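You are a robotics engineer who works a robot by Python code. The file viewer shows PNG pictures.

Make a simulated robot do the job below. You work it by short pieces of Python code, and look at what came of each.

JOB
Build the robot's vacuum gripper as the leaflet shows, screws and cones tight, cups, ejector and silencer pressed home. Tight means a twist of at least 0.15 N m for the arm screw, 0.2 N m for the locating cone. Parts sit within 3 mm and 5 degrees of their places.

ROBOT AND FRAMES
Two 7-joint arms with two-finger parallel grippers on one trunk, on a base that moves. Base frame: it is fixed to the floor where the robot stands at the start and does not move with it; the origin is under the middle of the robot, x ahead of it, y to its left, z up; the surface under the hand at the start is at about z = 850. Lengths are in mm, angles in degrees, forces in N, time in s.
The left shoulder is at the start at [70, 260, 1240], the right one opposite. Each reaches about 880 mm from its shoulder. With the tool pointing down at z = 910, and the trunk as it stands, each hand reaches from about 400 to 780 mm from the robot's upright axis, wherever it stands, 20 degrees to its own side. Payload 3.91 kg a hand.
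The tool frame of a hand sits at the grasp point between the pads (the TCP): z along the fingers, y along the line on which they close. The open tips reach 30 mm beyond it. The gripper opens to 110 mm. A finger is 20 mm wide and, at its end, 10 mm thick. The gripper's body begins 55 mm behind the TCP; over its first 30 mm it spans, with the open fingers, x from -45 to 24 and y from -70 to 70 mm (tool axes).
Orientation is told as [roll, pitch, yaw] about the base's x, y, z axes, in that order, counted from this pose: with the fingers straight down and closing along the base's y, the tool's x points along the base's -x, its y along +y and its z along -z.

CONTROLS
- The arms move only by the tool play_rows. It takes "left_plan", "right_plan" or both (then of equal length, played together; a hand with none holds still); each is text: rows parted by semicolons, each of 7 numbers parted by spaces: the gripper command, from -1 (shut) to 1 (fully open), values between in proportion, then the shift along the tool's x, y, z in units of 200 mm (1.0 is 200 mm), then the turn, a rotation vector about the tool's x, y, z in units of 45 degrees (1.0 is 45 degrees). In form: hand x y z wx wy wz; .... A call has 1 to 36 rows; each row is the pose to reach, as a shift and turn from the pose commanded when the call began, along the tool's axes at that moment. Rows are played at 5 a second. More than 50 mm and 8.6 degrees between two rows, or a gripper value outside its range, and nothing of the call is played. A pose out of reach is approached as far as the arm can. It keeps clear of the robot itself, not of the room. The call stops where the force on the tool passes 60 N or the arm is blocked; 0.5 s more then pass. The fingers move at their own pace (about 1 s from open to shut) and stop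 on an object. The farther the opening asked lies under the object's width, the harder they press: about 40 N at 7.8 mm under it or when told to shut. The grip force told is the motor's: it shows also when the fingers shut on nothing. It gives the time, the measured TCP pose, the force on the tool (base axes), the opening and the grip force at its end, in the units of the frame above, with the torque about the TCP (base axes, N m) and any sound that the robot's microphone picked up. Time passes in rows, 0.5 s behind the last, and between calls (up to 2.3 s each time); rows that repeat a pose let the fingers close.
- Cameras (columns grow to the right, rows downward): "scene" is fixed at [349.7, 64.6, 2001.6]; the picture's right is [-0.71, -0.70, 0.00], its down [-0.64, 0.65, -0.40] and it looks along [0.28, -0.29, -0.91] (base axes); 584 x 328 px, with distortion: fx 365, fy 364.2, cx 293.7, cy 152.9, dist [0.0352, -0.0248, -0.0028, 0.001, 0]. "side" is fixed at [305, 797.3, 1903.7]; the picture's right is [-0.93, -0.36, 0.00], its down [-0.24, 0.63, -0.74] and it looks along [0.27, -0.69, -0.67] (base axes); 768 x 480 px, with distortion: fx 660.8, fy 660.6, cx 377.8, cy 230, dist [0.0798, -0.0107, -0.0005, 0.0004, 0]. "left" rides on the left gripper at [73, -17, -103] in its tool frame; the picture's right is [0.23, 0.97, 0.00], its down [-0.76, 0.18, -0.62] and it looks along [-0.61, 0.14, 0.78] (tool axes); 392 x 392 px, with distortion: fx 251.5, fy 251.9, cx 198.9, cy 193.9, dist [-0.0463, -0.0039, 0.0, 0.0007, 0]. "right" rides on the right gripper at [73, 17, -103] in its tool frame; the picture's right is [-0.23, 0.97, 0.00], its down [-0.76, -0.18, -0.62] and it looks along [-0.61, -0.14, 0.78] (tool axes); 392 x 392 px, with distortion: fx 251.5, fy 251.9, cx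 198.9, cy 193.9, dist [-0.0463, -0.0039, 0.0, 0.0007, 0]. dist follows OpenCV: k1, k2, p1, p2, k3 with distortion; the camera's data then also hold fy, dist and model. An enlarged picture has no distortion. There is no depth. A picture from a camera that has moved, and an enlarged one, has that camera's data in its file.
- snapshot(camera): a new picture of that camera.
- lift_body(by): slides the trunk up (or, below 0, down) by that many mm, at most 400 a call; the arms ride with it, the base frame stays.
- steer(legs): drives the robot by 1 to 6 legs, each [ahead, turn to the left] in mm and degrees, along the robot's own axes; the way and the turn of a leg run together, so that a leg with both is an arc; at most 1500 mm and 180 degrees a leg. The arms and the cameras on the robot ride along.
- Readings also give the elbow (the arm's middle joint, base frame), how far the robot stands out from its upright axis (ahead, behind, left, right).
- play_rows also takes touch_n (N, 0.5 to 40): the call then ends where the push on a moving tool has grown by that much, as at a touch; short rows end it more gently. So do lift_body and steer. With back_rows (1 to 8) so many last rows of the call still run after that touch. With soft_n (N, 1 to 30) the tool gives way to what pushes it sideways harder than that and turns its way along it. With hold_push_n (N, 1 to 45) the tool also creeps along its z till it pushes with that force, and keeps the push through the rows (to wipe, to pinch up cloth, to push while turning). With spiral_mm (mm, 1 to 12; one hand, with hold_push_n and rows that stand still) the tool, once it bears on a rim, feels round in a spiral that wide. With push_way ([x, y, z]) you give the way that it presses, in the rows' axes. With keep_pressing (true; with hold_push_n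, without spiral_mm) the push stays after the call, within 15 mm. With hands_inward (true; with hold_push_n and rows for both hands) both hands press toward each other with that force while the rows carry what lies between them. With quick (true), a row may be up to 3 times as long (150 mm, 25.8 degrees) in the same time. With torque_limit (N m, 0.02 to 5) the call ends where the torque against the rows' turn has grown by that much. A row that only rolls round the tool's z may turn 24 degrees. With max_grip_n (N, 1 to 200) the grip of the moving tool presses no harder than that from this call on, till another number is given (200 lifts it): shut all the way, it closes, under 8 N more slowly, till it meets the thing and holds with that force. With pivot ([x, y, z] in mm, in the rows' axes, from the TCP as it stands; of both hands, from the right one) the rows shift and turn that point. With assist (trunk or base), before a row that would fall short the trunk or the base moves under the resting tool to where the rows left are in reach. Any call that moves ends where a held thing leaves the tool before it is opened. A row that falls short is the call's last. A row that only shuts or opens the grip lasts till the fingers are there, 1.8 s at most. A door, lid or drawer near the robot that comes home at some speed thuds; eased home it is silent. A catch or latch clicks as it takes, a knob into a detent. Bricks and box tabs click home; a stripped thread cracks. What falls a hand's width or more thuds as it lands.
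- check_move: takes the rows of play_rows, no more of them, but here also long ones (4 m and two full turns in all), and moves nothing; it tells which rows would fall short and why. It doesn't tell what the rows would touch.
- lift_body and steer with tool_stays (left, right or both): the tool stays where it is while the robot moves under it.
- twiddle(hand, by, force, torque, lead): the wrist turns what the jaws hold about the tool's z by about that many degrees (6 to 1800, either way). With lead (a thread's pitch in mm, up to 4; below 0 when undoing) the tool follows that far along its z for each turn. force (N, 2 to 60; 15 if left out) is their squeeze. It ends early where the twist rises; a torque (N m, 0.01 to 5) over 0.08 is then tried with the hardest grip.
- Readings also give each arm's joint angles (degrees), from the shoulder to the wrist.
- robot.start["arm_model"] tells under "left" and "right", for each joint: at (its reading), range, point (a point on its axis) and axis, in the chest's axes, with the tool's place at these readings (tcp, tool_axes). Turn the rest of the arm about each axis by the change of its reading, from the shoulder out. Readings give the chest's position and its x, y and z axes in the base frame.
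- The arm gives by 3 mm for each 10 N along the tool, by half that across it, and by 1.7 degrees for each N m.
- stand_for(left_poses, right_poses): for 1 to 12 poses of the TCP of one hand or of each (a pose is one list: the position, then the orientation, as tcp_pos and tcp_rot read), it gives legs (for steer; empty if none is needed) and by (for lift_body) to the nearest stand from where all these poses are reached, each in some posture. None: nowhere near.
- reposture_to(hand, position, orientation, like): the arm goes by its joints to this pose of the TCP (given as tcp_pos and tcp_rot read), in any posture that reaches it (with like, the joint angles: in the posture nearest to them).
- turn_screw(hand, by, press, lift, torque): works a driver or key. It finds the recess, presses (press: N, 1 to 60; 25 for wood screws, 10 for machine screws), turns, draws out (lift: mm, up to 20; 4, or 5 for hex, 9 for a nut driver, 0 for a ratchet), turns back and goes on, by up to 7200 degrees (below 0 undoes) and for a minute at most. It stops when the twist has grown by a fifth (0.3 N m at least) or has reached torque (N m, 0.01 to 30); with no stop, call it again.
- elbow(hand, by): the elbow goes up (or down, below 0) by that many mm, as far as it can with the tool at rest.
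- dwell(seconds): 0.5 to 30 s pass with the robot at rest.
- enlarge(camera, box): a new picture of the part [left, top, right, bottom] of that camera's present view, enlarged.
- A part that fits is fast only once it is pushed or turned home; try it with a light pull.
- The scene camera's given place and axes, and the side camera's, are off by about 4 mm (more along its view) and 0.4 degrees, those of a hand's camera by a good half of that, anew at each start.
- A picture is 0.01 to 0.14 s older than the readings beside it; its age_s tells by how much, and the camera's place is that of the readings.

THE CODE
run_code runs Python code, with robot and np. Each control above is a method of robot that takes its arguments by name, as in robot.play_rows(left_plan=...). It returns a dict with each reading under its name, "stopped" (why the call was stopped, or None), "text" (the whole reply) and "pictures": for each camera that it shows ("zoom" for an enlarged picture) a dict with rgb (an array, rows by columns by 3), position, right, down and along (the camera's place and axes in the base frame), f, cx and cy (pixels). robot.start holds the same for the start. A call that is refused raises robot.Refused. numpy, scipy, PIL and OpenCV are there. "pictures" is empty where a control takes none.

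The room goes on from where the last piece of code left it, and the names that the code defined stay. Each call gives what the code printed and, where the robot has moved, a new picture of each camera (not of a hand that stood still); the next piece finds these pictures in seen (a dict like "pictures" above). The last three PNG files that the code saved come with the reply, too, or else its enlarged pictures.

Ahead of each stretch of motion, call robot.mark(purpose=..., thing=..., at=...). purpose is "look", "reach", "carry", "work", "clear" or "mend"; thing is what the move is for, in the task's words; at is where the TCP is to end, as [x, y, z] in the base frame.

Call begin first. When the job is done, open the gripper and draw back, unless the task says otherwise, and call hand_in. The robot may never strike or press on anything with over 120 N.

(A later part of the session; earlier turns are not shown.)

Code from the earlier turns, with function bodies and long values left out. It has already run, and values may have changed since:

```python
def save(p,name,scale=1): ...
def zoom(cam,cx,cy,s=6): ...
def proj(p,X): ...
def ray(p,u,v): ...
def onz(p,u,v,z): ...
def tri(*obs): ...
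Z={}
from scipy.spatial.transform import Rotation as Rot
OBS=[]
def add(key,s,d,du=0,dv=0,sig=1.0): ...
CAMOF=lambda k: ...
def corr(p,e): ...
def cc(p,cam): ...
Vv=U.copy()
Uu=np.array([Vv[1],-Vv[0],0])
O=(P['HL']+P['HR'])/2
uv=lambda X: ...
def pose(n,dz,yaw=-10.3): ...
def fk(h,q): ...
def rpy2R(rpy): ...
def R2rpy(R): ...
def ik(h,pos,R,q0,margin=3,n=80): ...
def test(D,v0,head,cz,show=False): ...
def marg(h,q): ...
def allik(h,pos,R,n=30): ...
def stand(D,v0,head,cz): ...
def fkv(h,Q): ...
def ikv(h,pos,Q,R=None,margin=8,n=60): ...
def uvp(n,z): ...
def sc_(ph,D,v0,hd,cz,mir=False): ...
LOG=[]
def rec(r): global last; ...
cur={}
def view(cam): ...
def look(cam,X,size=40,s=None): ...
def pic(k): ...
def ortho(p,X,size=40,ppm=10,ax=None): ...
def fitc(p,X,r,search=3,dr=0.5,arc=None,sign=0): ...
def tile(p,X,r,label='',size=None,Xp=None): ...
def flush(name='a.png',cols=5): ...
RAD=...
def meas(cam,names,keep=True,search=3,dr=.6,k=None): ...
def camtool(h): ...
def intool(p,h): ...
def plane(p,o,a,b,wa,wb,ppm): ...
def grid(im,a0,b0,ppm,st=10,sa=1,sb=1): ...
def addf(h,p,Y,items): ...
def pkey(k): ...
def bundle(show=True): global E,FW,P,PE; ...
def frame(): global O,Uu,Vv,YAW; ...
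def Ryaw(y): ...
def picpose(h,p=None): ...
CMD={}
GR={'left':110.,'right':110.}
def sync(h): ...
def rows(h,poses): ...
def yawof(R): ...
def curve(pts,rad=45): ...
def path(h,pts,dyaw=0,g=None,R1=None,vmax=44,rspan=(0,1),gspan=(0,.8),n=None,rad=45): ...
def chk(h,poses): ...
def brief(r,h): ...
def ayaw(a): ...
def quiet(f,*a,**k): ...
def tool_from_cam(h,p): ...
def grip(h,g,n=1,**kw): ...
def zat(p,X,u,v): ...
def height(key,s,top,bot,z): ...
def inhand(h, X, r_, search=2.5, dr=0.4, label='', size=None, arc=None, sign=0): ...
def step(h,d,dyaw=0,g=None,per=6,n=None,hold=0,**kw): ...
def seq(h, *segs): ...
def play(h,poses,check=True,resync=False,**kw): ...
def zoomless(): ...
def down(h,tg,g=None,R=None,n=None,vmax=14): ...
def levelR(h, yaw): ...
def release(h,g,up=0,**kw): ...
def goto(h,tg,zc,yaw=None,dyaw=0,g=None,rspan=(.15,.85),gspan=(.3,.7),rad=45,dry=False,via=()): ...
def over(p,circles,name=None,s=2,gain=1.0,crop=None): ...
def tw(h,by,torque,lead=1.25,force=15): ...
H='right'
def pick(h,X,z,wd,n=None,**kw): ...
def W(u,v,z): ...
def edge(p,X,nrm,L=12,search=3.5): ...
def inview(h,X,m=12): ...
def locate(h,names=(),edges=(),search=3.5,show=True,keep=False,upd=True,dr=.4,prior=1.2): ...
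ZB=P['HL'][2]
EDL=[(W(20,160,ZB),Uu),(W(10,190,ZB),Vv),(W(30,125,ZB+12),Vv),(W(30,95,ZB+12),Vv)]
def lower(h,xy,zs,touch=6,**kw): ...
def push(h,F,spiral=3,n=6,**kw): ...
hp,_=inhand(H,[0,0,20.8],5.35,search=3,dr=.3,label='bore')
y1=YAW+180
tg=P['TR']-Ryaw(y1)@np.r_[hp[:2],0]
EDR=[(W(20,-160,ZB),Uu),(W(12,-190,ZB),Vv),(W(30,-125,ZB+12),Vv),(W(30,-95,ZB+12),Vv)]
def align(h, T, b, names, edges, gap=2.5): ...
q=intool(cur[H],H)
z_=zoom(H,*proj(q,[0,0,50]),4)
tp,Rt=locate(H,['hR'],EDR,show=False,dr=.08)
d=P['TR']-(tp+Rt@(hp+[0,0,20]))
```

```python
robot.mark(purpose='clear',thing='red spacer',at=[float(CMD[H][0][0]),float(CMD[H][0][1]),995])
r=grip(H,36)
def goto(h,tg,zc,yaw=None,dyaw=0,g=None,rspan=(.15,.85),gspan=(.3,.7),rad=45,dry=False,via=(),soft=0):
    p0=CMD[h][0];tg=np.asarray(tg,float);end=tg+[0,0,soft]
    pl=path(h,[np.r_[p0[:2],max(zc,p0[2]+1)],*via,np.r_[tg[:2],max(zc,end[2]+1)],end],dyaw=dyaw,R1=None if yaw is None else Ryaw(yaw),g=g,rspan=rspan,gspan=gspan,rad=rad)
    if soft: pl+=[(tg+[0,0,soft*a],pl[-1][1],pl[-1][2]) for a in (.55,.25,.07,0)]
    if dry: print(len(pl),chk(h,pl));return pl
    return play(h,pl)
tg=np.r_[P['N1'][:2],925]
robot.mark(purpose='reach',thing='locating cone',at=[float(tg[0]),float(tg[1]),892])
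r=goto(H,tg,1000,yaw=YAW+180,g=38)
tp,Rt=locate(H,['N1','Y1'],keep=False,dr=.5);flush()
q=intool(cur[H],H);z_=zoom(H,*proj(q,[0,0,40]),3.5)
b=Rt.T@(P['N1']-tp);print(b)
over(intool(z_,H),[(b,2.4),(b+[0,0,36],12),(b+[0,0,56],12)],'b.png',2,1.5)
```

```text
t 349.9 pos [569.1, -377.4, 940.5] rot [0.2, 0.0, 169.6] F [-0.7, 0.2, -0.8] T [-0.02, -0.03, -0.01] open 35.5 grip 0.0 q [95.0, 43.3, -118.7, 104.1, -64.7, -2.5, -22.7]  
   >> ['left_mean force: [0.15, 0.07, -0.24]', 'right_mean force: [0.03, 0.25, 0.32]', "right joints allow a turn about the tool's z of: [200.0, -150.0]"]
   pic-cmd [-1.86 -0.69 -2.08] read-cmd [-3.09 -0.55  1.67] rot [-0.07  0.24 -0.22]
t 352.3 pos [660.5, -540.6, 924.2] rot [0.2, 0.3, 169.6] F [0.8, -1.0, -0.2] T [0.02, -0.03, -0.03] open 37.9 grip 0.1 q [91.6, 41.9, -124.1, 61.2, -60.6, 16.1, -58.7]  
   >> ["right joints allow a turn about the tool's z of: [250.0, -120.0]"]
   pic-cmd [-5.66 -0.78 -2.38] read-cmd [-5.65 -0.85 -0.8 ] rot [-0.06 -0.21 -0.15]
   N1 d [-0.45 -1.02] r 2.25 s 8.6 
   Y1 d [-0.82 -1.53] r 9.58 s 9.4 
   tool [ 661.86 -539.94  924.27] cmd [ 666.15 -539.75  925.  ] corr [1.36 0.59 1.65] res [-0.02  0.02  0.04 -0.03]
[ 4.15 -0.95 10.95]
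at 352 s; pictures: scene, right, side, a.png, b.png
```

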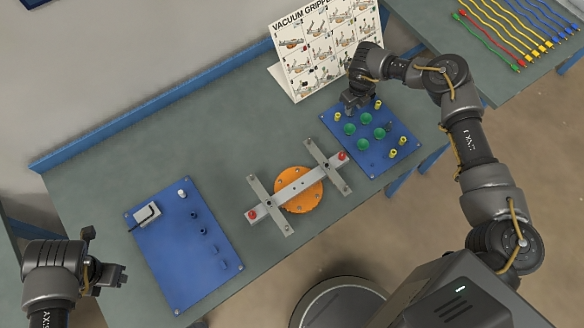

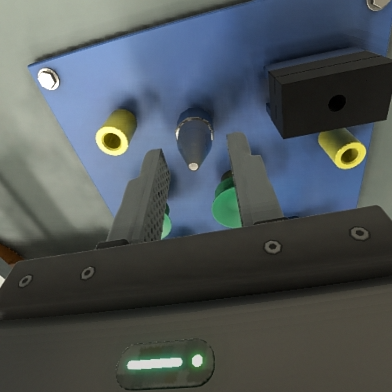

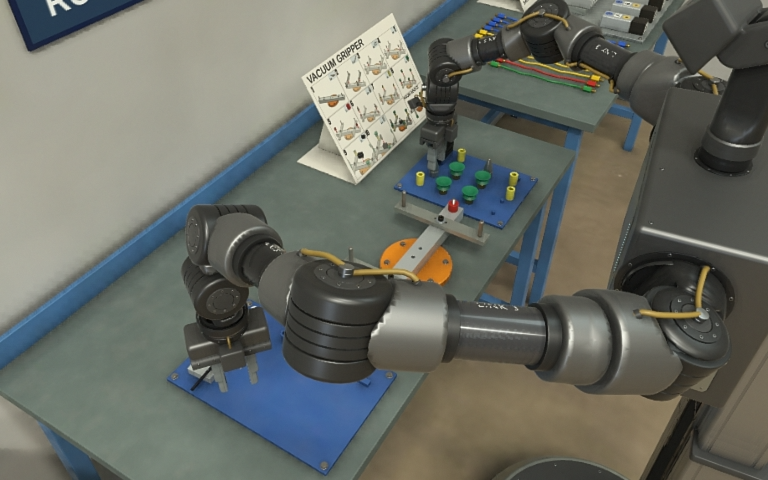

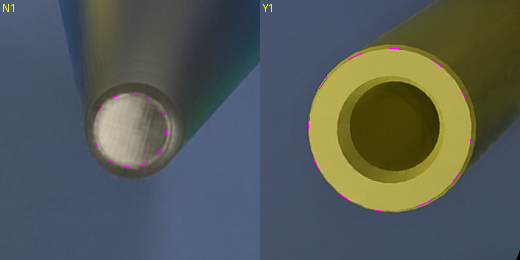

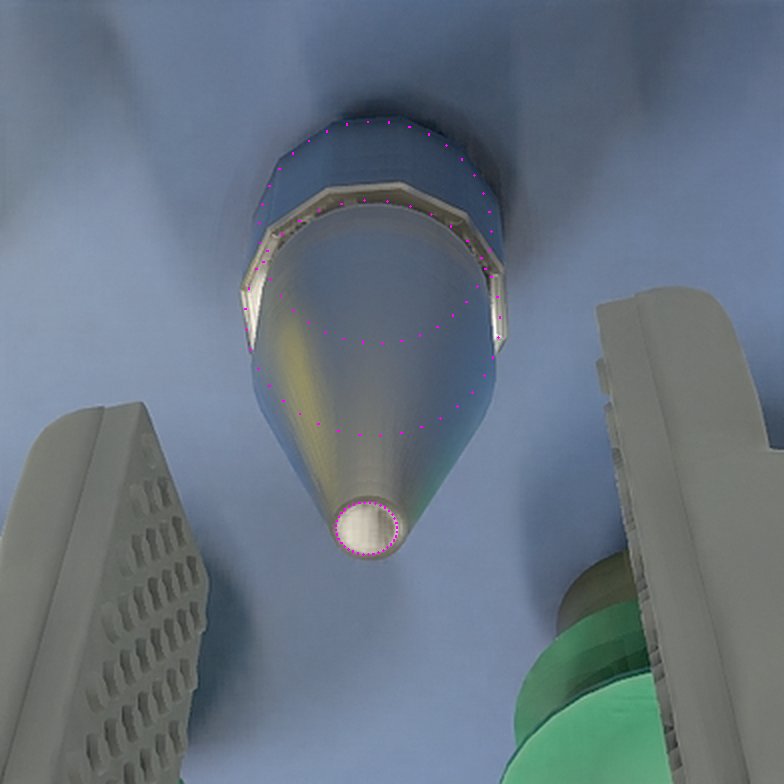

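```python
r=rec(robot.dwell(seconds=1.0));brief(r,H);print(r['chest position'],LOG[-2]['chest position'])
tp,Rt=locate(H,['N1','Y1'],show=False,dr=.5,upd=False);zoomless()
for L in LOG[-12:]: print(L['time_s'],L['chest position'],L['robot x, y, heading'],L['trunk travel left (down, up)'],L['chest axes'][2])
```

```text
t 353.3 pos [660.5, -540.4, 924.3] rot [0.2, 0.3, 169.6] F [-0.1, 0.1, -0.1] T [-0.02, -0.01, -0.01] open 37.9 grip 0.0 q [91.6, 41.9, -124.1, 61.3, -60.6, 16.1, -58.7]  
   >> ['left_mean force: [-0.08, -0.21, 0.15]', 'right_mean force: [-0.1, 0.3, 0.0]']
[93.7, -25.5, 1298.3] [93.7, -25.6, 1298.3]
   N1 d [-0.28 -1.06] r 2.25 s 8.3 
   Y1 d [-0.7  -1.54] r 9.58 s 9.6 
   tool [ 661.63 -539.74  924.23] cmd [ 661.86 -539.94  924.27] corr [1.14 0.67 1.51] res [ 0.01  0.03 -0.03 -0.04]
324.2 [94.2, -24.9, 1296.5] [94.8, -24.3, -2.3] [-806.0, 134.0] [0.0002, 0.0002, 1.0]
335.4 [95.3, -24.6, 1296.6] [94.9, -24.3, -2.3] [-806.0, 134.0] [0.0007, -0.0002, 1.0]
336.2 [94.6, -23.3, 1296.2] [94.8, -24.3, -2.3] [-806.0, 134.0] [0.0002, 0.0003, 1.0]
340.8 [94.7, -25.4, 1297.8] [94.8, -24.3, -2.3] [-806.0, 134.0] [0.0001, 0.0, 1.0]
342.2 [94.9, -25.5, 1297.8] [94.8, -24.3, -2.3] [-806.0, 134.0] [0.0002, -0.0001, 1.0]
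344.8 [94.4, -25.6, 1297.3] [94.8, -24.3, -2.3] [-806.0, 134.0] [0.0002, -0.0004, 1.0]
345.6 [94.4, -24.7, 1297.0] [94.8, -24.3, -2.3] [-806.0, 134.0] [0.0002, 0.0001, 1.0]
346.2 [94.4, -24.8, 1297.0] [94.8, -24.3, -2.3] [-806.0, 134.0] [0.0002, 0.0, 1.0]
349.1 [94.3, -24.8, 1297.0] [94.8, -24.3, -2.3] [-806.0, 134.0] [0.0001, 0.0001, 1.0]
349.9 [94.3, -24.8, 1297.0] [94.8, -24.3, -2.3] [-806.0, 134.0] [0.0002, 0.0, 1.0]
352.3 [93.7, -25.6, 1298.3] [94.8, -24.3, -2.3] [-806.0, 134.0] [0.0002, -0.0001, 1.0]
353.3 [93.7, -25.5, 1298.3] [94.8, -24.3, -2.3] [-806.0, 134.0] [0.0002, -0.0001, 1.0]
at 353 s; pictures: scene, side, z.png
```

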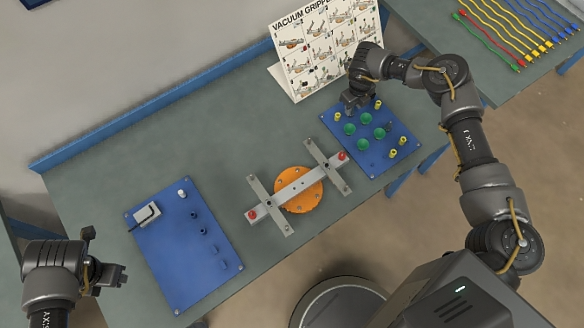

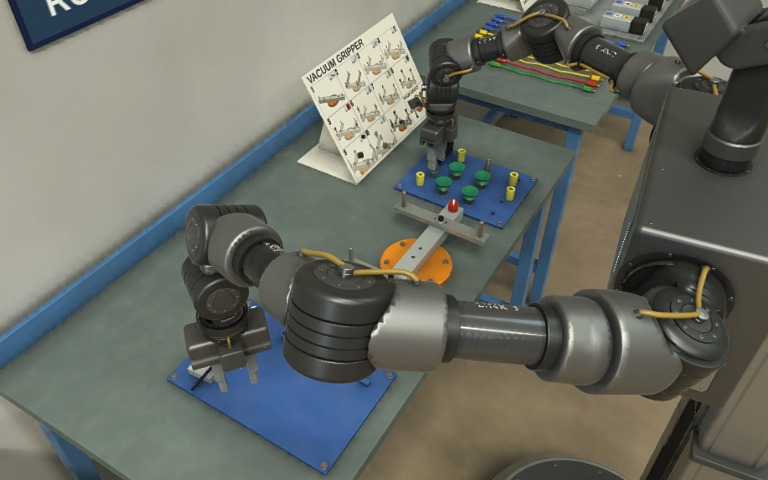

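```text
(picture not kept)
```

```python
r=pick(H,P['N1']+[-0.5,0,0],892,24.5)
zt_=892-P['N1'][2]
ct,_=inhand(H,[0,0,zt_],2.3,search=3,dr=.3,label='tip');flush()
q=intool(cur[H],H);z_=zoom(H,*proj(q,[0,0,10]),3.5)
over(intool(z_,H),[(ct,2.4),(ct+[0,0,39],12.6),(ct+[0,0,56],12.6)],'b.png',2,1.5)
```

```text
t 355.0 pos [666.5, -539.1, 892.5] rot [0.2, 0.2, 169.6] F [0.1, -1.4, 0.5] T [-0.01, 0.0, 0.02] open 25.2 grip 39.6 q [87.1, 38.9, -124.5, 55.1, -57.6, 17.6, -60.0]  
   >> ['left_mean force: [-0.25, -0.12, 0.01]', 'right_mean force: [0.09, -0.02, -0.14]', "right joints allow a turn about the tool's z of: [260.0, -120.0]"]
   pic-cmd [ 2.36 -0.13 -1.03] read-cmd [0.85 0.65 0.5 ] rot [-0.16 -0.05 -0.16]
   inhand tip [ -2.37  -0.14 -21.33] r 2.60 s 5.9
at 355 s; pictures: scene, right, side, a.png, b.png
```

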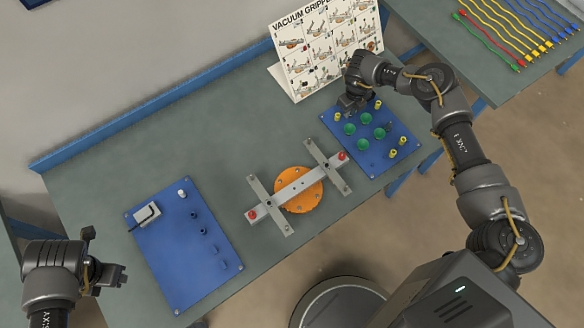

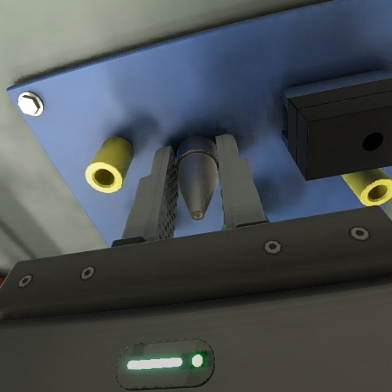

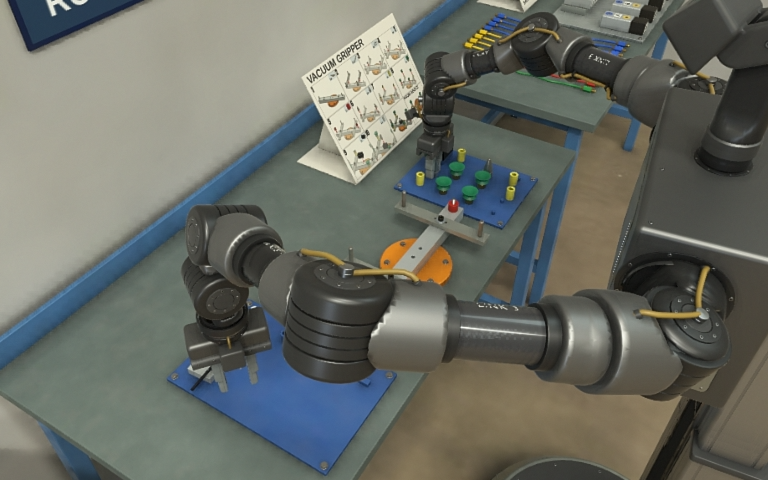

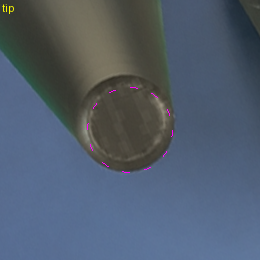

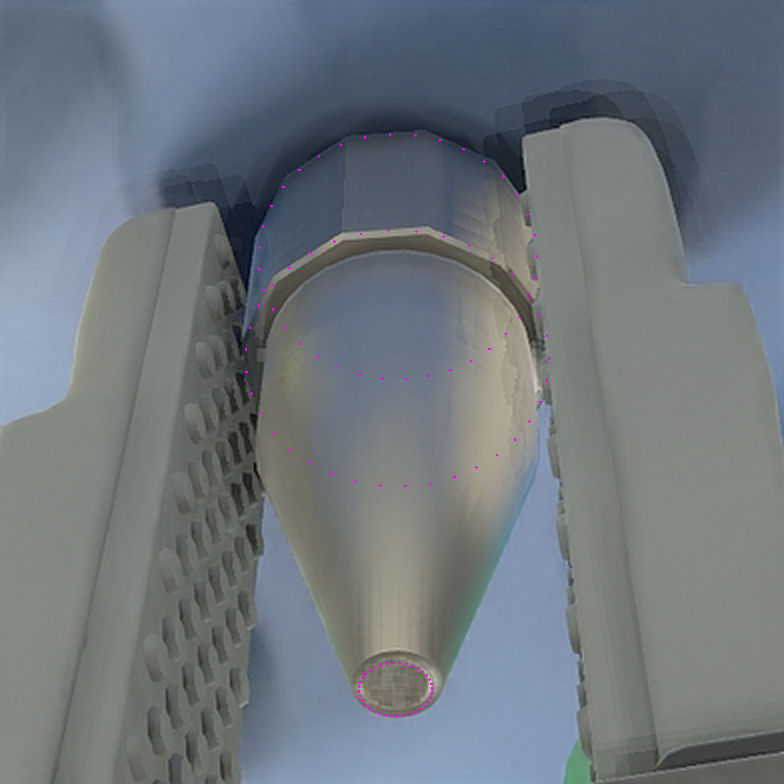

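```python
cb=np.array([-2.05,-0.1,35.0]);CMD[H]=(CMD[H][0]+[1.5,0,0],CMD[H][1])
y1=YAW+180;tg=P['TL']-Ryaw(y1)@np.r_[cb[:2],0];tg[2]=975
robot.mark(purpose='carry',thing='locating cone',at=[float(tg[0]),float(tg[1]),958])
r=goto(H,tg,1015,yaw=y1)
def align(h,T,b,names,edges,gap=2.5,gain=.7,tol=.5):
    tp,Rt=locate(h,names,edges,show=False,dr=.1);d=T-(tp+Rt@b);print('  offset',d)
    if np.linalg.norm(d[:2])>tol:
        d=np.r_[d[:2]*gain,min(0,d[2]+gap)];Rz=CMD[h][1]
        play(h,[(tp+d*[.7,.7,.5],Rz,GR[h]),(tp+d,Rz,GR[h])],check=False)
        tp,Rt=quiet(locate,h,names,edges,show=False,dr=.1);d=T-(tp+Rt@b);print('  offset',d)
    return tp,Rt,d
tp,Rt,d=align(H,P['TL'],cb,['hL'],EDL)
q=intool(cur[H],H);z_=zoom(H,*proj(q,[0,0,15]),3.5)
over(intool(z_,H),[(cb-[0,0,56],2.3),(cb-[0,0,17],12.6),(cb,12.6),(Rt.T@(np.r_[P['TL'][:2],ZB]-tp),12)],'b.png',2,1.5)
```

```text
t 359.4 pos [636.1, -40.4, 974.8] rot [0.2, 0.2, 169.6] F [0.7, -0.1, -1.3] T [0.01, -0.01, -0.01] open 25.2 grip 40.1 q [95.2, -5.8, -112.7, 73.0, -69.1, 11.4, -2.2]  
   >> ["right joints allow a turn about the tool's z of: [180.0, -190.0]"]
   pic-cmd [ 3.26  0.3  -2.05] read-cmd [ 1.54 -1.14 -0.2 ] rot [-0.   -0.04 -0.19]
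   hL d [3.16 0.13] r 6.46 s 7.9 
   edge [ 20. 160. 897.] d 3.12 s 25
   edge [ 10. 190. 897.] d -0.24 s 191
   edge [ 30. 125. 909.] d 0.48 s 66
   edge [ 30.  95. 909.] d 0.76 s 73
   tool [635.44 -38.71 974.67] cmd [634.56 -39.26 975.  ] corr [-2.38  0.25  1.72] res [-0.13  0.07  0.19 -0.07  0.02 -0.01]
  offset [-0.91 -0.56 -8.31]
t 360.1 pos [633.6, -40.7, 969.1] rot [0.2, 0.2, 169.6] F [0.4, 0.0, -1.1] T [0.01, -0.01, 0.0] open 25.2 grip 39.9 q [94.6, -5.5, -112.8, 73.7, -68.8, 10.5, -1.8]  
   >> ["right joints allow a turn about the tool's z of: [180.0, -190.0]"]
   pic-cmd [ 0.46 -1.62 -1.72] read-cmd [-1.2  -1.6   0.24] rot [-0.12 -0.17 -0.22]
  offset [ 1.6   0.84 -2.25]
at 360 s; pictures: scene, right, side, b.png
```

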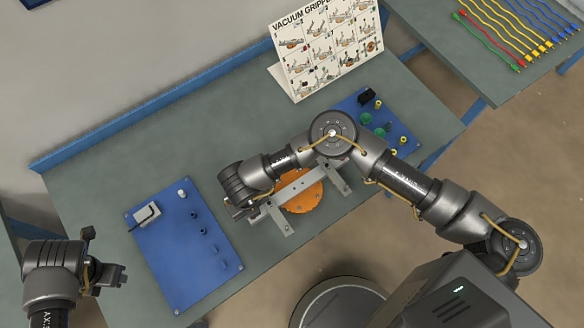

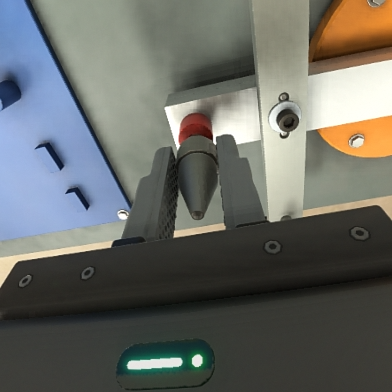

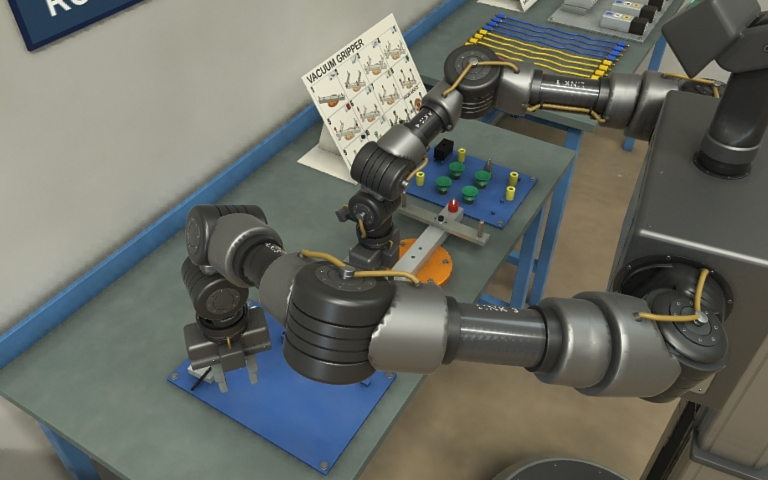

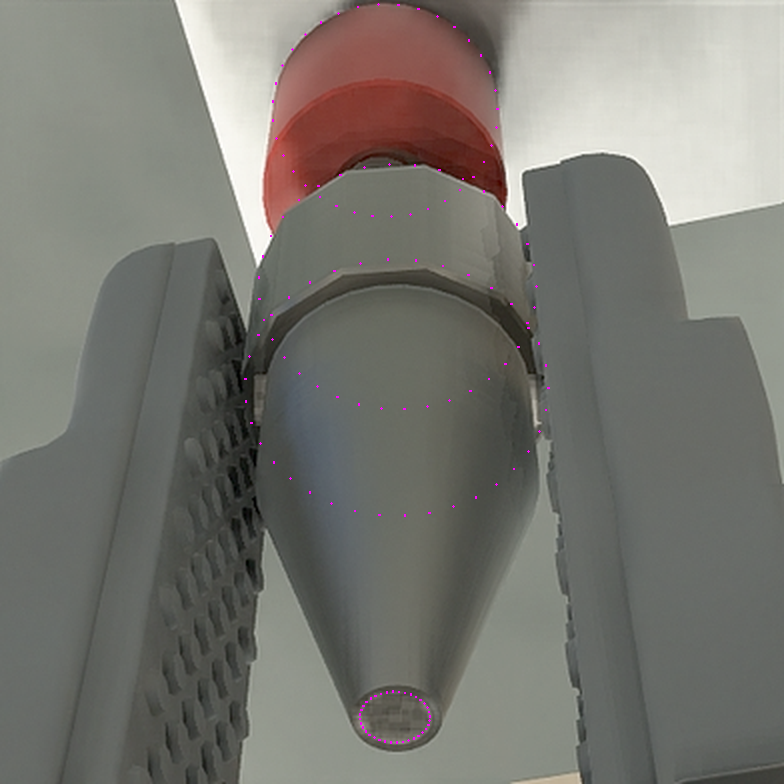

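```python
cb[0]=-2.3
r=lower(H,tp+[1.6,0.7,0],[968.6,968,966,963.5,961,958.5,956,954,952],touch=5)
tp,Rt=locate(H,['hL'],EDL,show=False,dr=.1,upd=False);print(P['TL']-(tp+Rt@cb));zoomless()
```

```text
t 362.3 pos [636.5, -40.8, 957.2] rot [0.1, 0.1, 169.6] F [-1.5, -0.6, -1.8] T [-0.01, 0.04, 0.0] open 25.2 grip 40.0 q [93.3, -6.1, -113.6, 72.0, -68.1, 10.3, -2.7] STOP stopped in row 9 (right hand): the force on the tool changed by as much as was asked; the commanded pose now lies on the row's line, as far along as the tool got
   >> ["right joints allow a turn about the tool's z of: [180.0, -190.0]", "stopped in row 9 (right hand): the force on the tool changed by as much as was asked; the commanded pose now lies on the row's line, as far along as the tool got"]
   now [634.46 -39.34 956.04] pic [637.4  -39.52 954.88]
   hL d [3.6  0.08] r 6.42 s 7.8 
   edge [ 20. 160. 897.] d 3.52 s 11
   edge [ 10. 190. 897.] d -0.64 s 173
   edge [ 30. 125. 909.] d 0.40 s 48
   edge [ 30.  95. 909.] d 0.72 s 58
   tool [634.93 -39.02 957.03] cmd [634.46 -39.34 956.04] corr [-2.47  0.49  2.15] res [-0.14  0.13  0.26 -0.12  0.05 -0.05]
[-0.21 -0.22  9.34]
at 362 s; pictures: scene, right, side, z.png
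```

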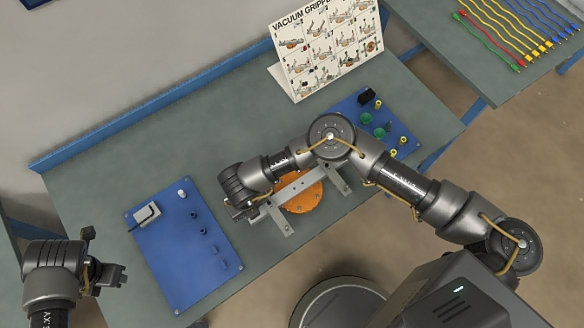

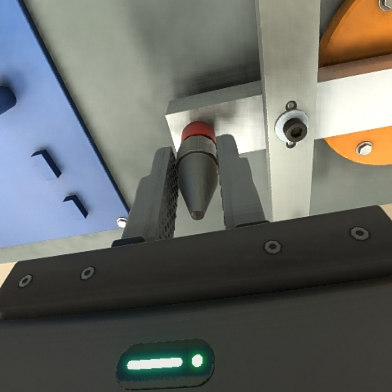

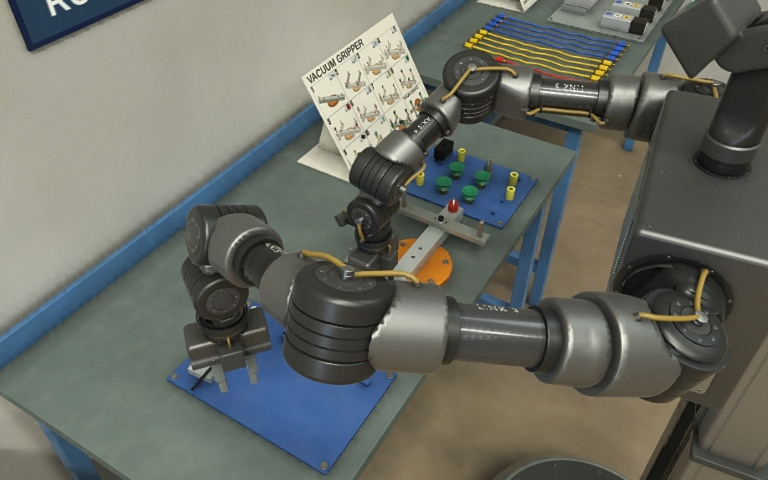

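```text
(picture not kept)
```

```python
CMD[H]=(tp,CMD[H][1]);robot.mark(purpose='work',thing='locating cone',at=[float(P['TL'][0]),float(P['TL'][1]),952])
p0,Rz=CMD[H];q_=p0+np.r_[(P['TL']-p0)[:2]*0.75,-0.3]
r=play(H,[(p0,Rz,33),(q_,Rz,33)],check=False)
tp,Rt=locate(H,['hL'],EDL,show=False,dr=.1);print(P['TL']-tp)
r=tw(H,1800,0.35)
if not r['stopped']: r=tw(H,900,0.35)
q=intool(cur[H],H);z_=zoom(H,*proj(q,[0,0,15]),3.5);over(z_,[],'a.png',1.5,1.5)
```

```text
t 363.1 pos [635.6, -40.0, 957.9] rot [0.1, 0.1, 169.6] F [0.0, -0.5, -0.7] T [-0.01, 0.03, 0.04] open 32.9 grip 0.0 q [93.3, -6.0, -113.5, 72.2, -68.2, 10.1, -2.6]  
   >> ["right joints allow a turn about the tool's z of: [180.0, -190.0]"]
   pic-cmd [ 2.79 -0.81  0.2 ] read-cmd [ 2.45 -1.14  1.17] rot [-0.   -0.05 -0.19]
   hL d [ 1.96 -0.24] r 6.50 s 8.0 
   edge [ 20. 160. 897.] d 2.20 s 9
   edge [ 10. 190. 897.] d -0.20 s 146
   edge [ 30. 125. 909.] d 0.04 s 44
   edge [ 30.  95. 909.] d 0.04 s 61
   tool [634.09 -39.27 957.31] cmd [633.15 -38.86 956.73] corr [-1.85  0.39  0.38] res [-0.12  0.08  0.18 -0.05  0.03 -0.04]
[ -1.53   0.47 -25.95]
t 428.6 pos [634.7, -38.5, 955.8] rot [0.1, -0.1, 8.7] F [-0.1, -0.4, 0.6] T [0.01, -0.01, 0.02] open 39.8 grip 0.1 q [82.9, -4.1, -93.0, 66.0, -84.7, -5.5, 148.9]  
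   >> ['left_mean force: [-0.06, -0.02, -0.11]', 'right_mean force: [-0.07, 0.13, -0.65]', 'fingers rolled: 1060.0', 'strokes: 7']
t 475.4 pos [635.8, -39.5, 953.7] rot [-0.2, -0.5, 116.9] F [0.0, 0.5, 0.2] T [-0.01, 0.02, -0.01] open 38.8 grip 0.1 q [87.3, -4.3, -102.4, 68.9, -77.1, 2.0, 44.3] STOP the twist at the wrist rose to the torque asked for
   >> ['left_mean force: [0.03, 0.13, 0.15]', 'right_mean force: [-0.14, -0.18, 0.41]', 'fingers rolled: 425.0', 'strokes: 5', 'stopped: the twist at the wrist rose to the torque asked for']
at 475 s; pictures: scene, right, side, a.png
```

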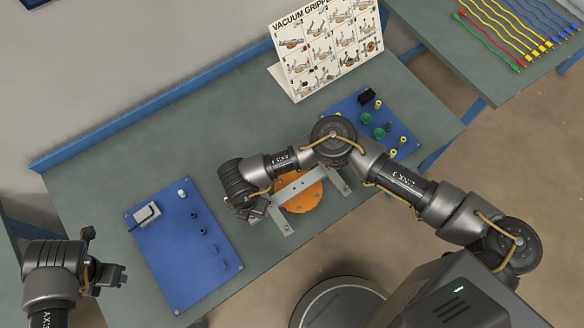

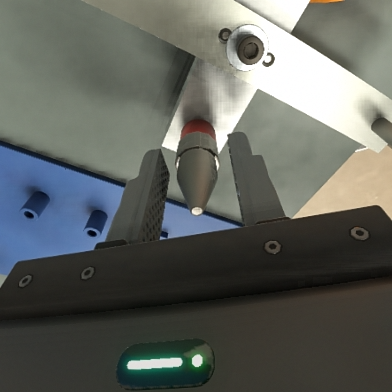

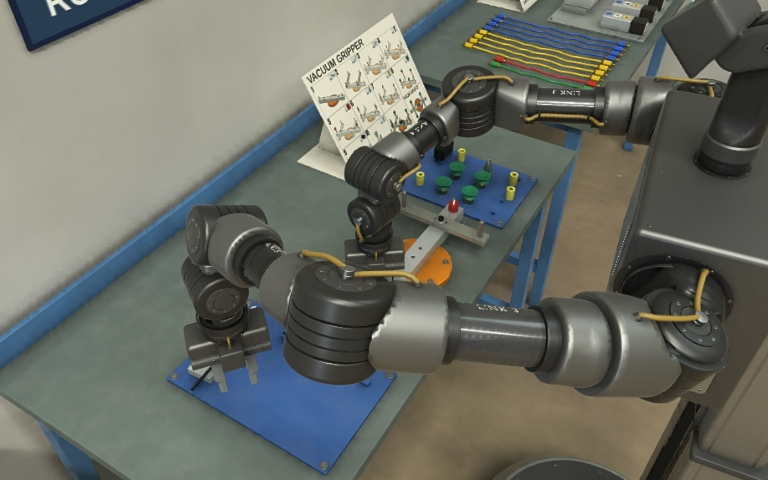

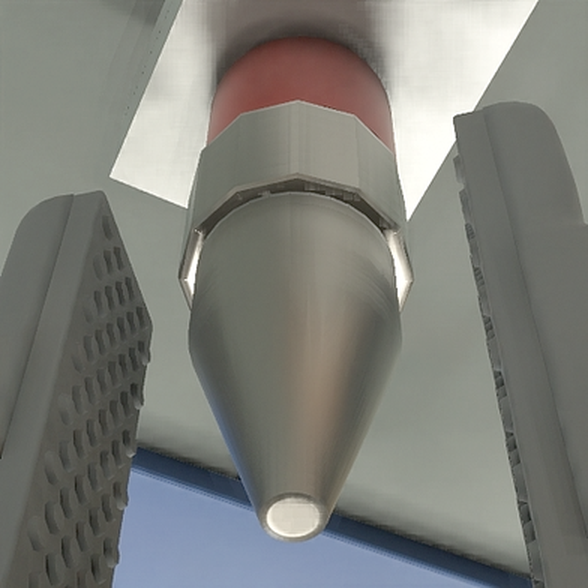

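```python
tg=np.r_[P['N2'][:2],925]
robot.mark(purpose='clear',thing='locating cone',at=[float(CMD[H][0][0]),float(CMD[H][0][1]),1030])
robot.mark(purpose='reach',thing='locating cone',at=[float(tg[0]),float(tg[1]),892])
p0=CMD[H][0]
pl=path(H,[np.r_[p0[:2],1055],np.r_[tg[:2],1015],tg],R1=Ryaw(YAW+90),g=38,rspan=(.2,.8),rad=40)
print([np.round(p_-p0,1).tolist() for p_,_,_ in pl[:6]])
r=play(H,pl)
RAD['N2']=RAD['N1']=2.27
tp,Rt=locate(H,['N2','C3','C2'],keep=False,dr=.3);flush()
b=Rt.T@(P['N2']-tp);print(b)
view('scene');view('side')
k=look('scene',P['TL']+[0,0,10],s=6);over(pic(k),[(np.r_[P['TL'][:2],ZB+76],2.4),(np.r_[P['TL'][:2],ZB],12)],'b.png',4,1.3,crop=(868,404,1468,904))
```

```text
[[0.0, 0.0, 3.9], [0.0, 0.0, 15.7], [0.0, 0.0, 35.2], [-0.0, -0.1, 62.6], [-3.0, -16.4, 91.5], [-10.4, -56.8, 97.5]]
t 480.3 pos [538.4, -585.7, 926.6] rot [-0.2, -0.3, 80.3] F [0.5, 0.1, 0.3] T [0.02, 0.01, 0.02] open 38.8 grip 0.0 q [96.0, 63.8, -122.3, 88.1, -62.7, 3.5, 31.6]  
   >> ["right joints allow a turn about the tool's z of: [140.0, -210.0]"]
   pic-cmd [ 2.71 -0.31  0.13] read-cmd [ 2.53 -0.78  1.6 ] rot [ 0.26 -0.42  0.49]
   N2 d [-0.77 -0.92] r 2.57 s 9.5 
   C3 d [-0.2  -1.58] r 19.86 s 6.8 
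   C2 d [-0.71 -1.16] r 20.22 s 3.5 DROPPED
   tool [ 538.57 -585.36  927.  ] cmd [ 535.87 -584.92  925.  ] corr [-0.   -0.13  1.87] res [-0.33  0.09  0.23 -0.08]
[ 0.09  2.83 13.73]
at 480 s; pictures: scene, right, side, a.png, b.png
```

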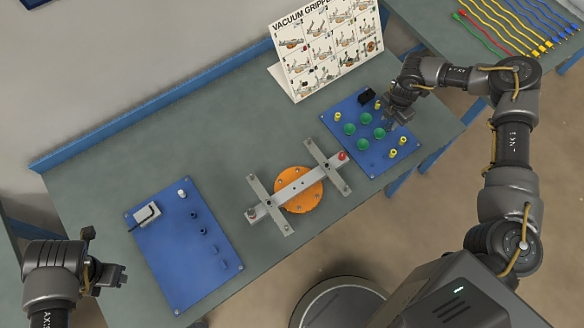

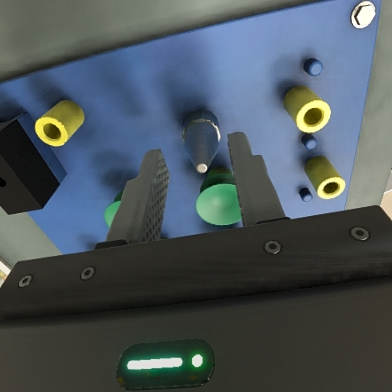

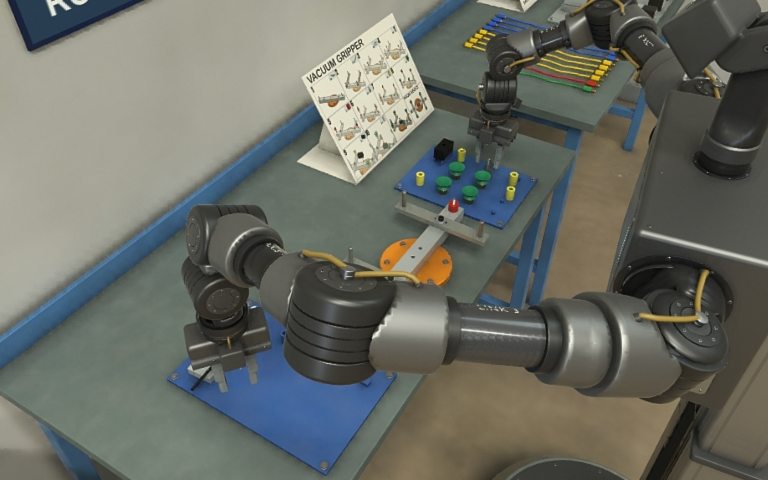

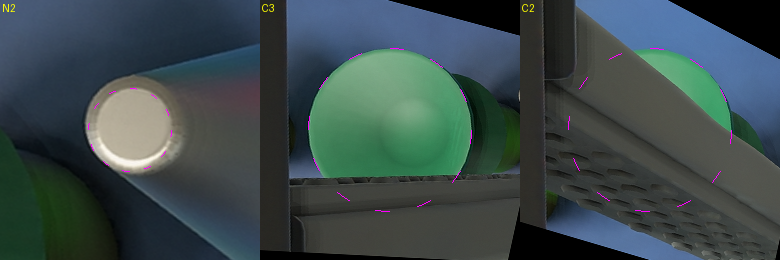

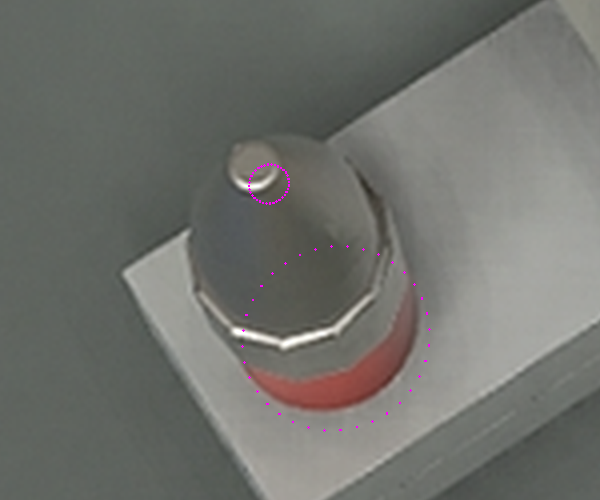

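```python
meas('scene',['EL','ER','hL','hR','C1','C4','Y1','Y4'],search=4.5,keep=False,dr=.3)
meas('side',['EL','ER','hR','C1','C4','Y1','Y4'],search=4.5,keep=False,dr=.3);flush(cols=8)
```

```text
EL d [ 0.29 -0.  ] r 4.37 s 10.9
ER d [-0.27  0.13] r 4.37 s 10.8
hL d [1.54 0.01] r 6.72 s 7.8
hR d [-1.89  0.53] r 6.55 s 7.8
C1 d [ 0.06 -0.  ] r 19.94 s 6.1
C4 d [ 0.11 -0.11] r 19.94 s 6.0
Y1 d [ 0.02 -0.06] r 9.97 s 11.3
Y4 d [-0.05 -0.21] r 9.98 s 11.8
EL d [0.31 0.12] r 4.36 s 9.5
ER d [-0.33  0.33] r 4.34 s 9.2
hR d [-2.02  0.85] r 6.52 s 7.7
C1 d [-0.11  0.24] r 19.96 s 6.0
C4 d [-0.08 -0.04] r 19.96 s 6.0
Y1 d [-0.06  0.13] r 10.03 s 10.1
Y4 d [-0.18 -0.15] r 10.02 s 10.5
at 480 s; pictures: none, as the robot has not moved
```

```python
BN=['TL','TR','HL','HR','EL','ER','hL','hR','aLfs','aLns','aRfs','aRns','aLh','aRh','aLhf','aLhn','aRhf','aRhn','BLf','BLn','BRf','BRn','ffl','ffr','fnl','fnr','PLf','PLn','PRf','PRn']
OBS[:]=OBS  # calibration is frozen from here on
def movebeam(dx,dy,da):
    Rz=Rot.from_euler('z',da,degrees=True).as_matrix();O_=O.copy()
    for n in BN: P[n]=O_+Rz@(P[n]-O_)+[dx,dy,0]
    frame();mkedges()
def mkedges():
    global EDL,EDR
    EDL=[(W(20,160,ZB),Uu),(W(10,190,ZB),Vv),(W(30,125,ZB+12),Vv),(W(30,95,ZB+12),Vv)]
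    EDR=[(W(20,-160,ZB),Uu),(W(12,-190,ZB),Vv),(W(30,-125,ZB+12),Vv),(W(30,-95,ZB+12),Vv)]
def beamfit(spec,apply=True,search=3.5):
    A=[];b=[]
    for cam,names in spec.items():
        view(cam)
        for n in names:
            k=look(cam,P[n],s=6);p=pic(k);X,r_,s=fitc(p,P[n],RAD[n],search,.15);tile(p,X,r_,cam+n)
            if s<5.5: print('  dropped',cam,n,round(s,1));continue
            q=P[n]-O;d=X-P[n];A+=[[1,0,-q[1]],[0,1,q[0]]];b+=[d[0],d[1]]
    A=np.array(A);b=np.array(b);x=np.linalg.lstsq(A,b,rcond=None)[0];print('beam moved',x[:2],'deg %.2f'%np.degrees(x[2]),'res',b-A@x)
    if apply: movebeam(x[0],x[1],np.degrees(x[2]))
    return x
RAD.update(ffl=8,ffr=8,fnl=8,fnr=8)
o=meas('scene',['ffl','ffr','fnl','fnr'],search=3,keep=False,dr=.8)
beamfit({'scene':['EL','ER','hL','hR'],'side':['EL','ER','hR']});flush(cols=6);print(YAW)
k=look('scene',O-[0,0,30],s=3.2);save(Z[k],'b.png',2)
k=look('side',O-[0,0,30],s=4);save(Z[k],'c.png',1.5)
```

```text
ffl d [-0.31 -0.53] r 7.20 s 7.0
ffr d [-1.58  0.07] r 7.20 s 7.0
fnl d [0.36 1.66] r 7.20 s 6.5
fnr d [-0.98  1.87] r 7.20 s 6.5
beam moved [-0.05  0.22] deg -0.99 res [ 0.06 -0.18  0.05 -0.13 -0.13  0.03  0.03 -0.02  0.09 -0.05 -0.    0.06
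 -0.1   0.29]
-11.150096229380061
at 480 s; pictures: a.png, b.png, c.png
```

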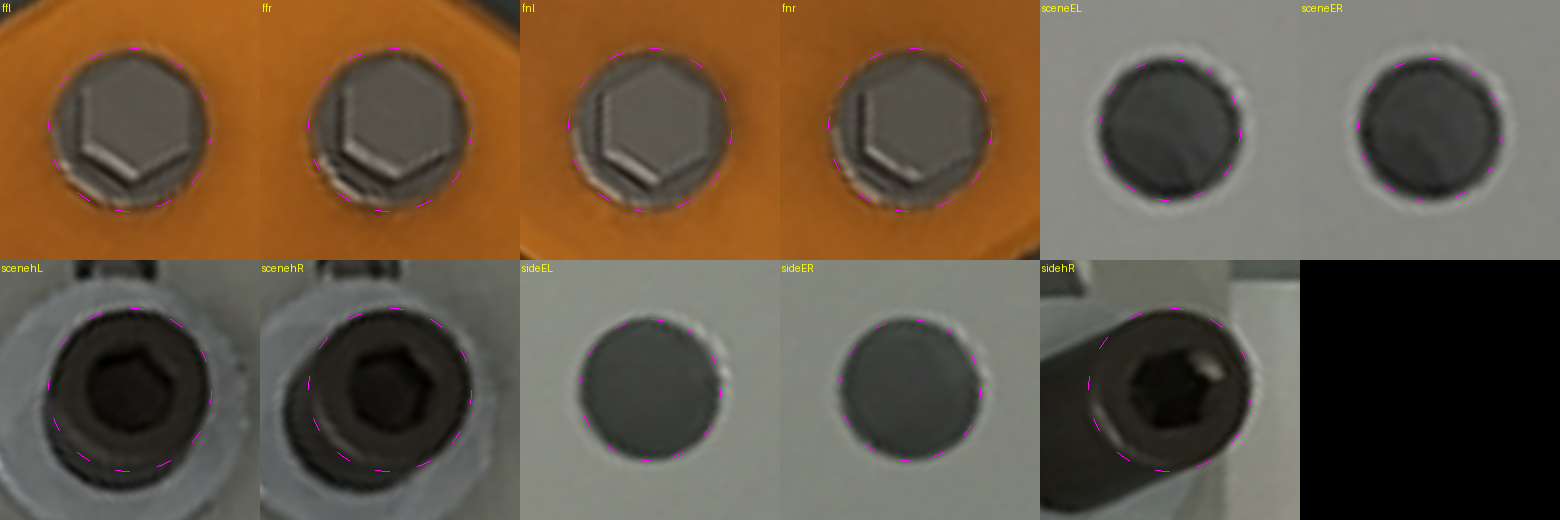

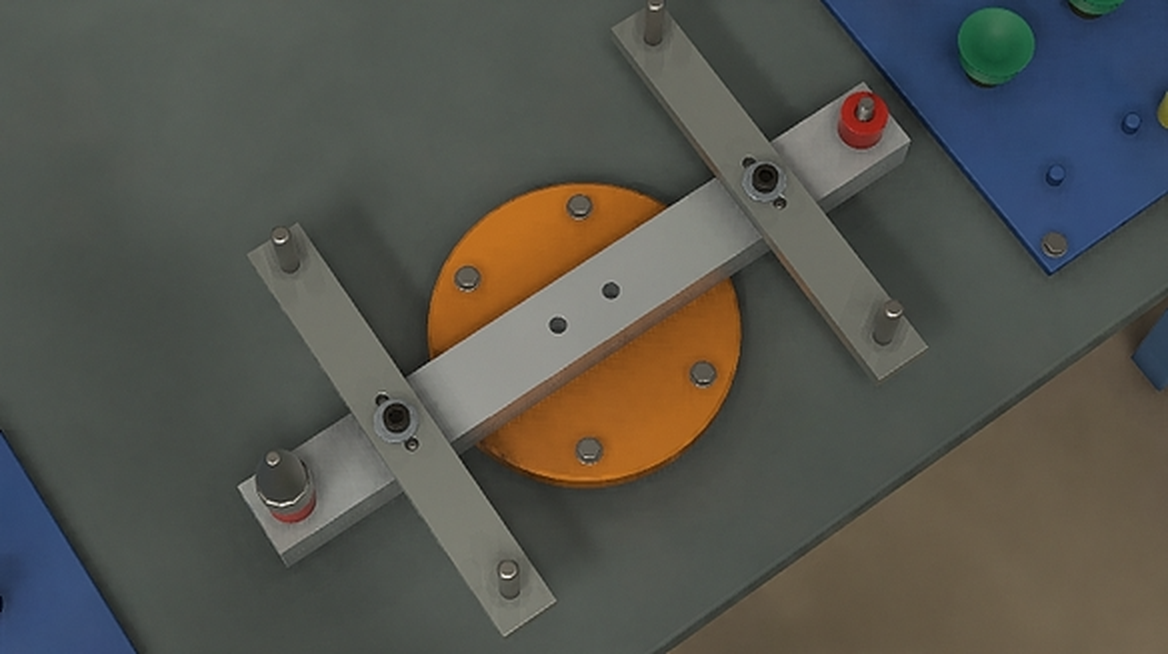

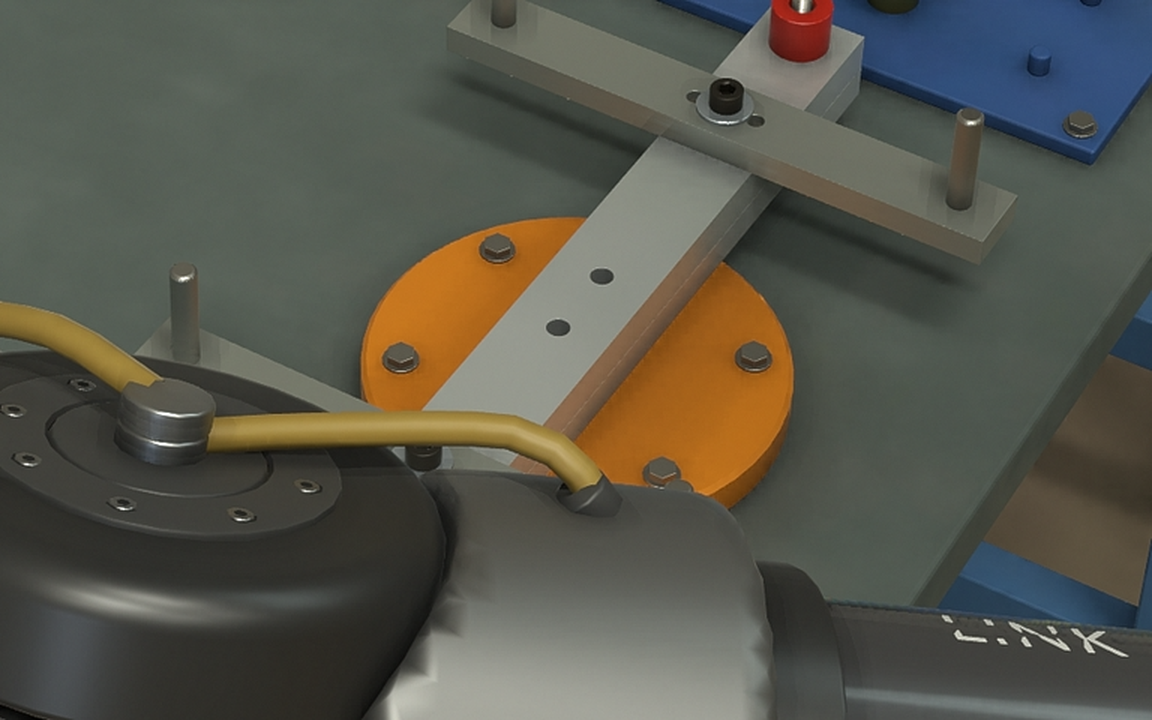

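```python
k=look('scene',P['TL']+[0,0,10],s=6);over(pic(k),[(np.r_[P['TL'][:2],ZB+76],2.4),(np.r_[P['TL'][:2],ZB],12)],'c.png',4,1.3,crop=(868,404,1468,904))
X=tp+(P['N2']-tp)*0.8
r=pick(H,X,892,25)
zt_=892.3-P['N2'][2]
ct,_=inhand(H,[0,0,zt_],2.3,search=3,dr=.1,label='tip');flush()
q=intool(cur[H],H);z_=zoom(H,*proj(q,[0,0,10]),3.5)
over(intool(z_,H),[(ct,2.3),(ct+[0,0,39],12.6),(ct+[0,0,56],12.6)],'b.png',2,1.5)
```

```text
t 482.0 pos [534.4, -585.6, 889.8] rot [-0.1, -0.4, 80.3] F [-0.8, -0.3, -0.7] T [0.02, -0.01, 0.01] open 24.8 grip 40.7 q [90.5, 62.7, -122.3, 85.9, -57.9, 2.5, 31.1]  
   >> ['left_mean force: [-0.02, 0.25, 0.09]', 'right_mean force: [0.23, -0.23, 0.23]', "right joints allow a turn about the tool's z of: [140.0, -210.0]"]
   pic-cmd [-0.71 -0.93 -2.66] read-cmd [-2.01 -0.6  -2.2 ] rot [ 0.33 -0.28  0.43]
   inhand tip [ -2.79  -0.34 -20.95] r 2.40 s 7.3
at 482 s; pictures: scene, right, side, c.png, a.png, b.png
```

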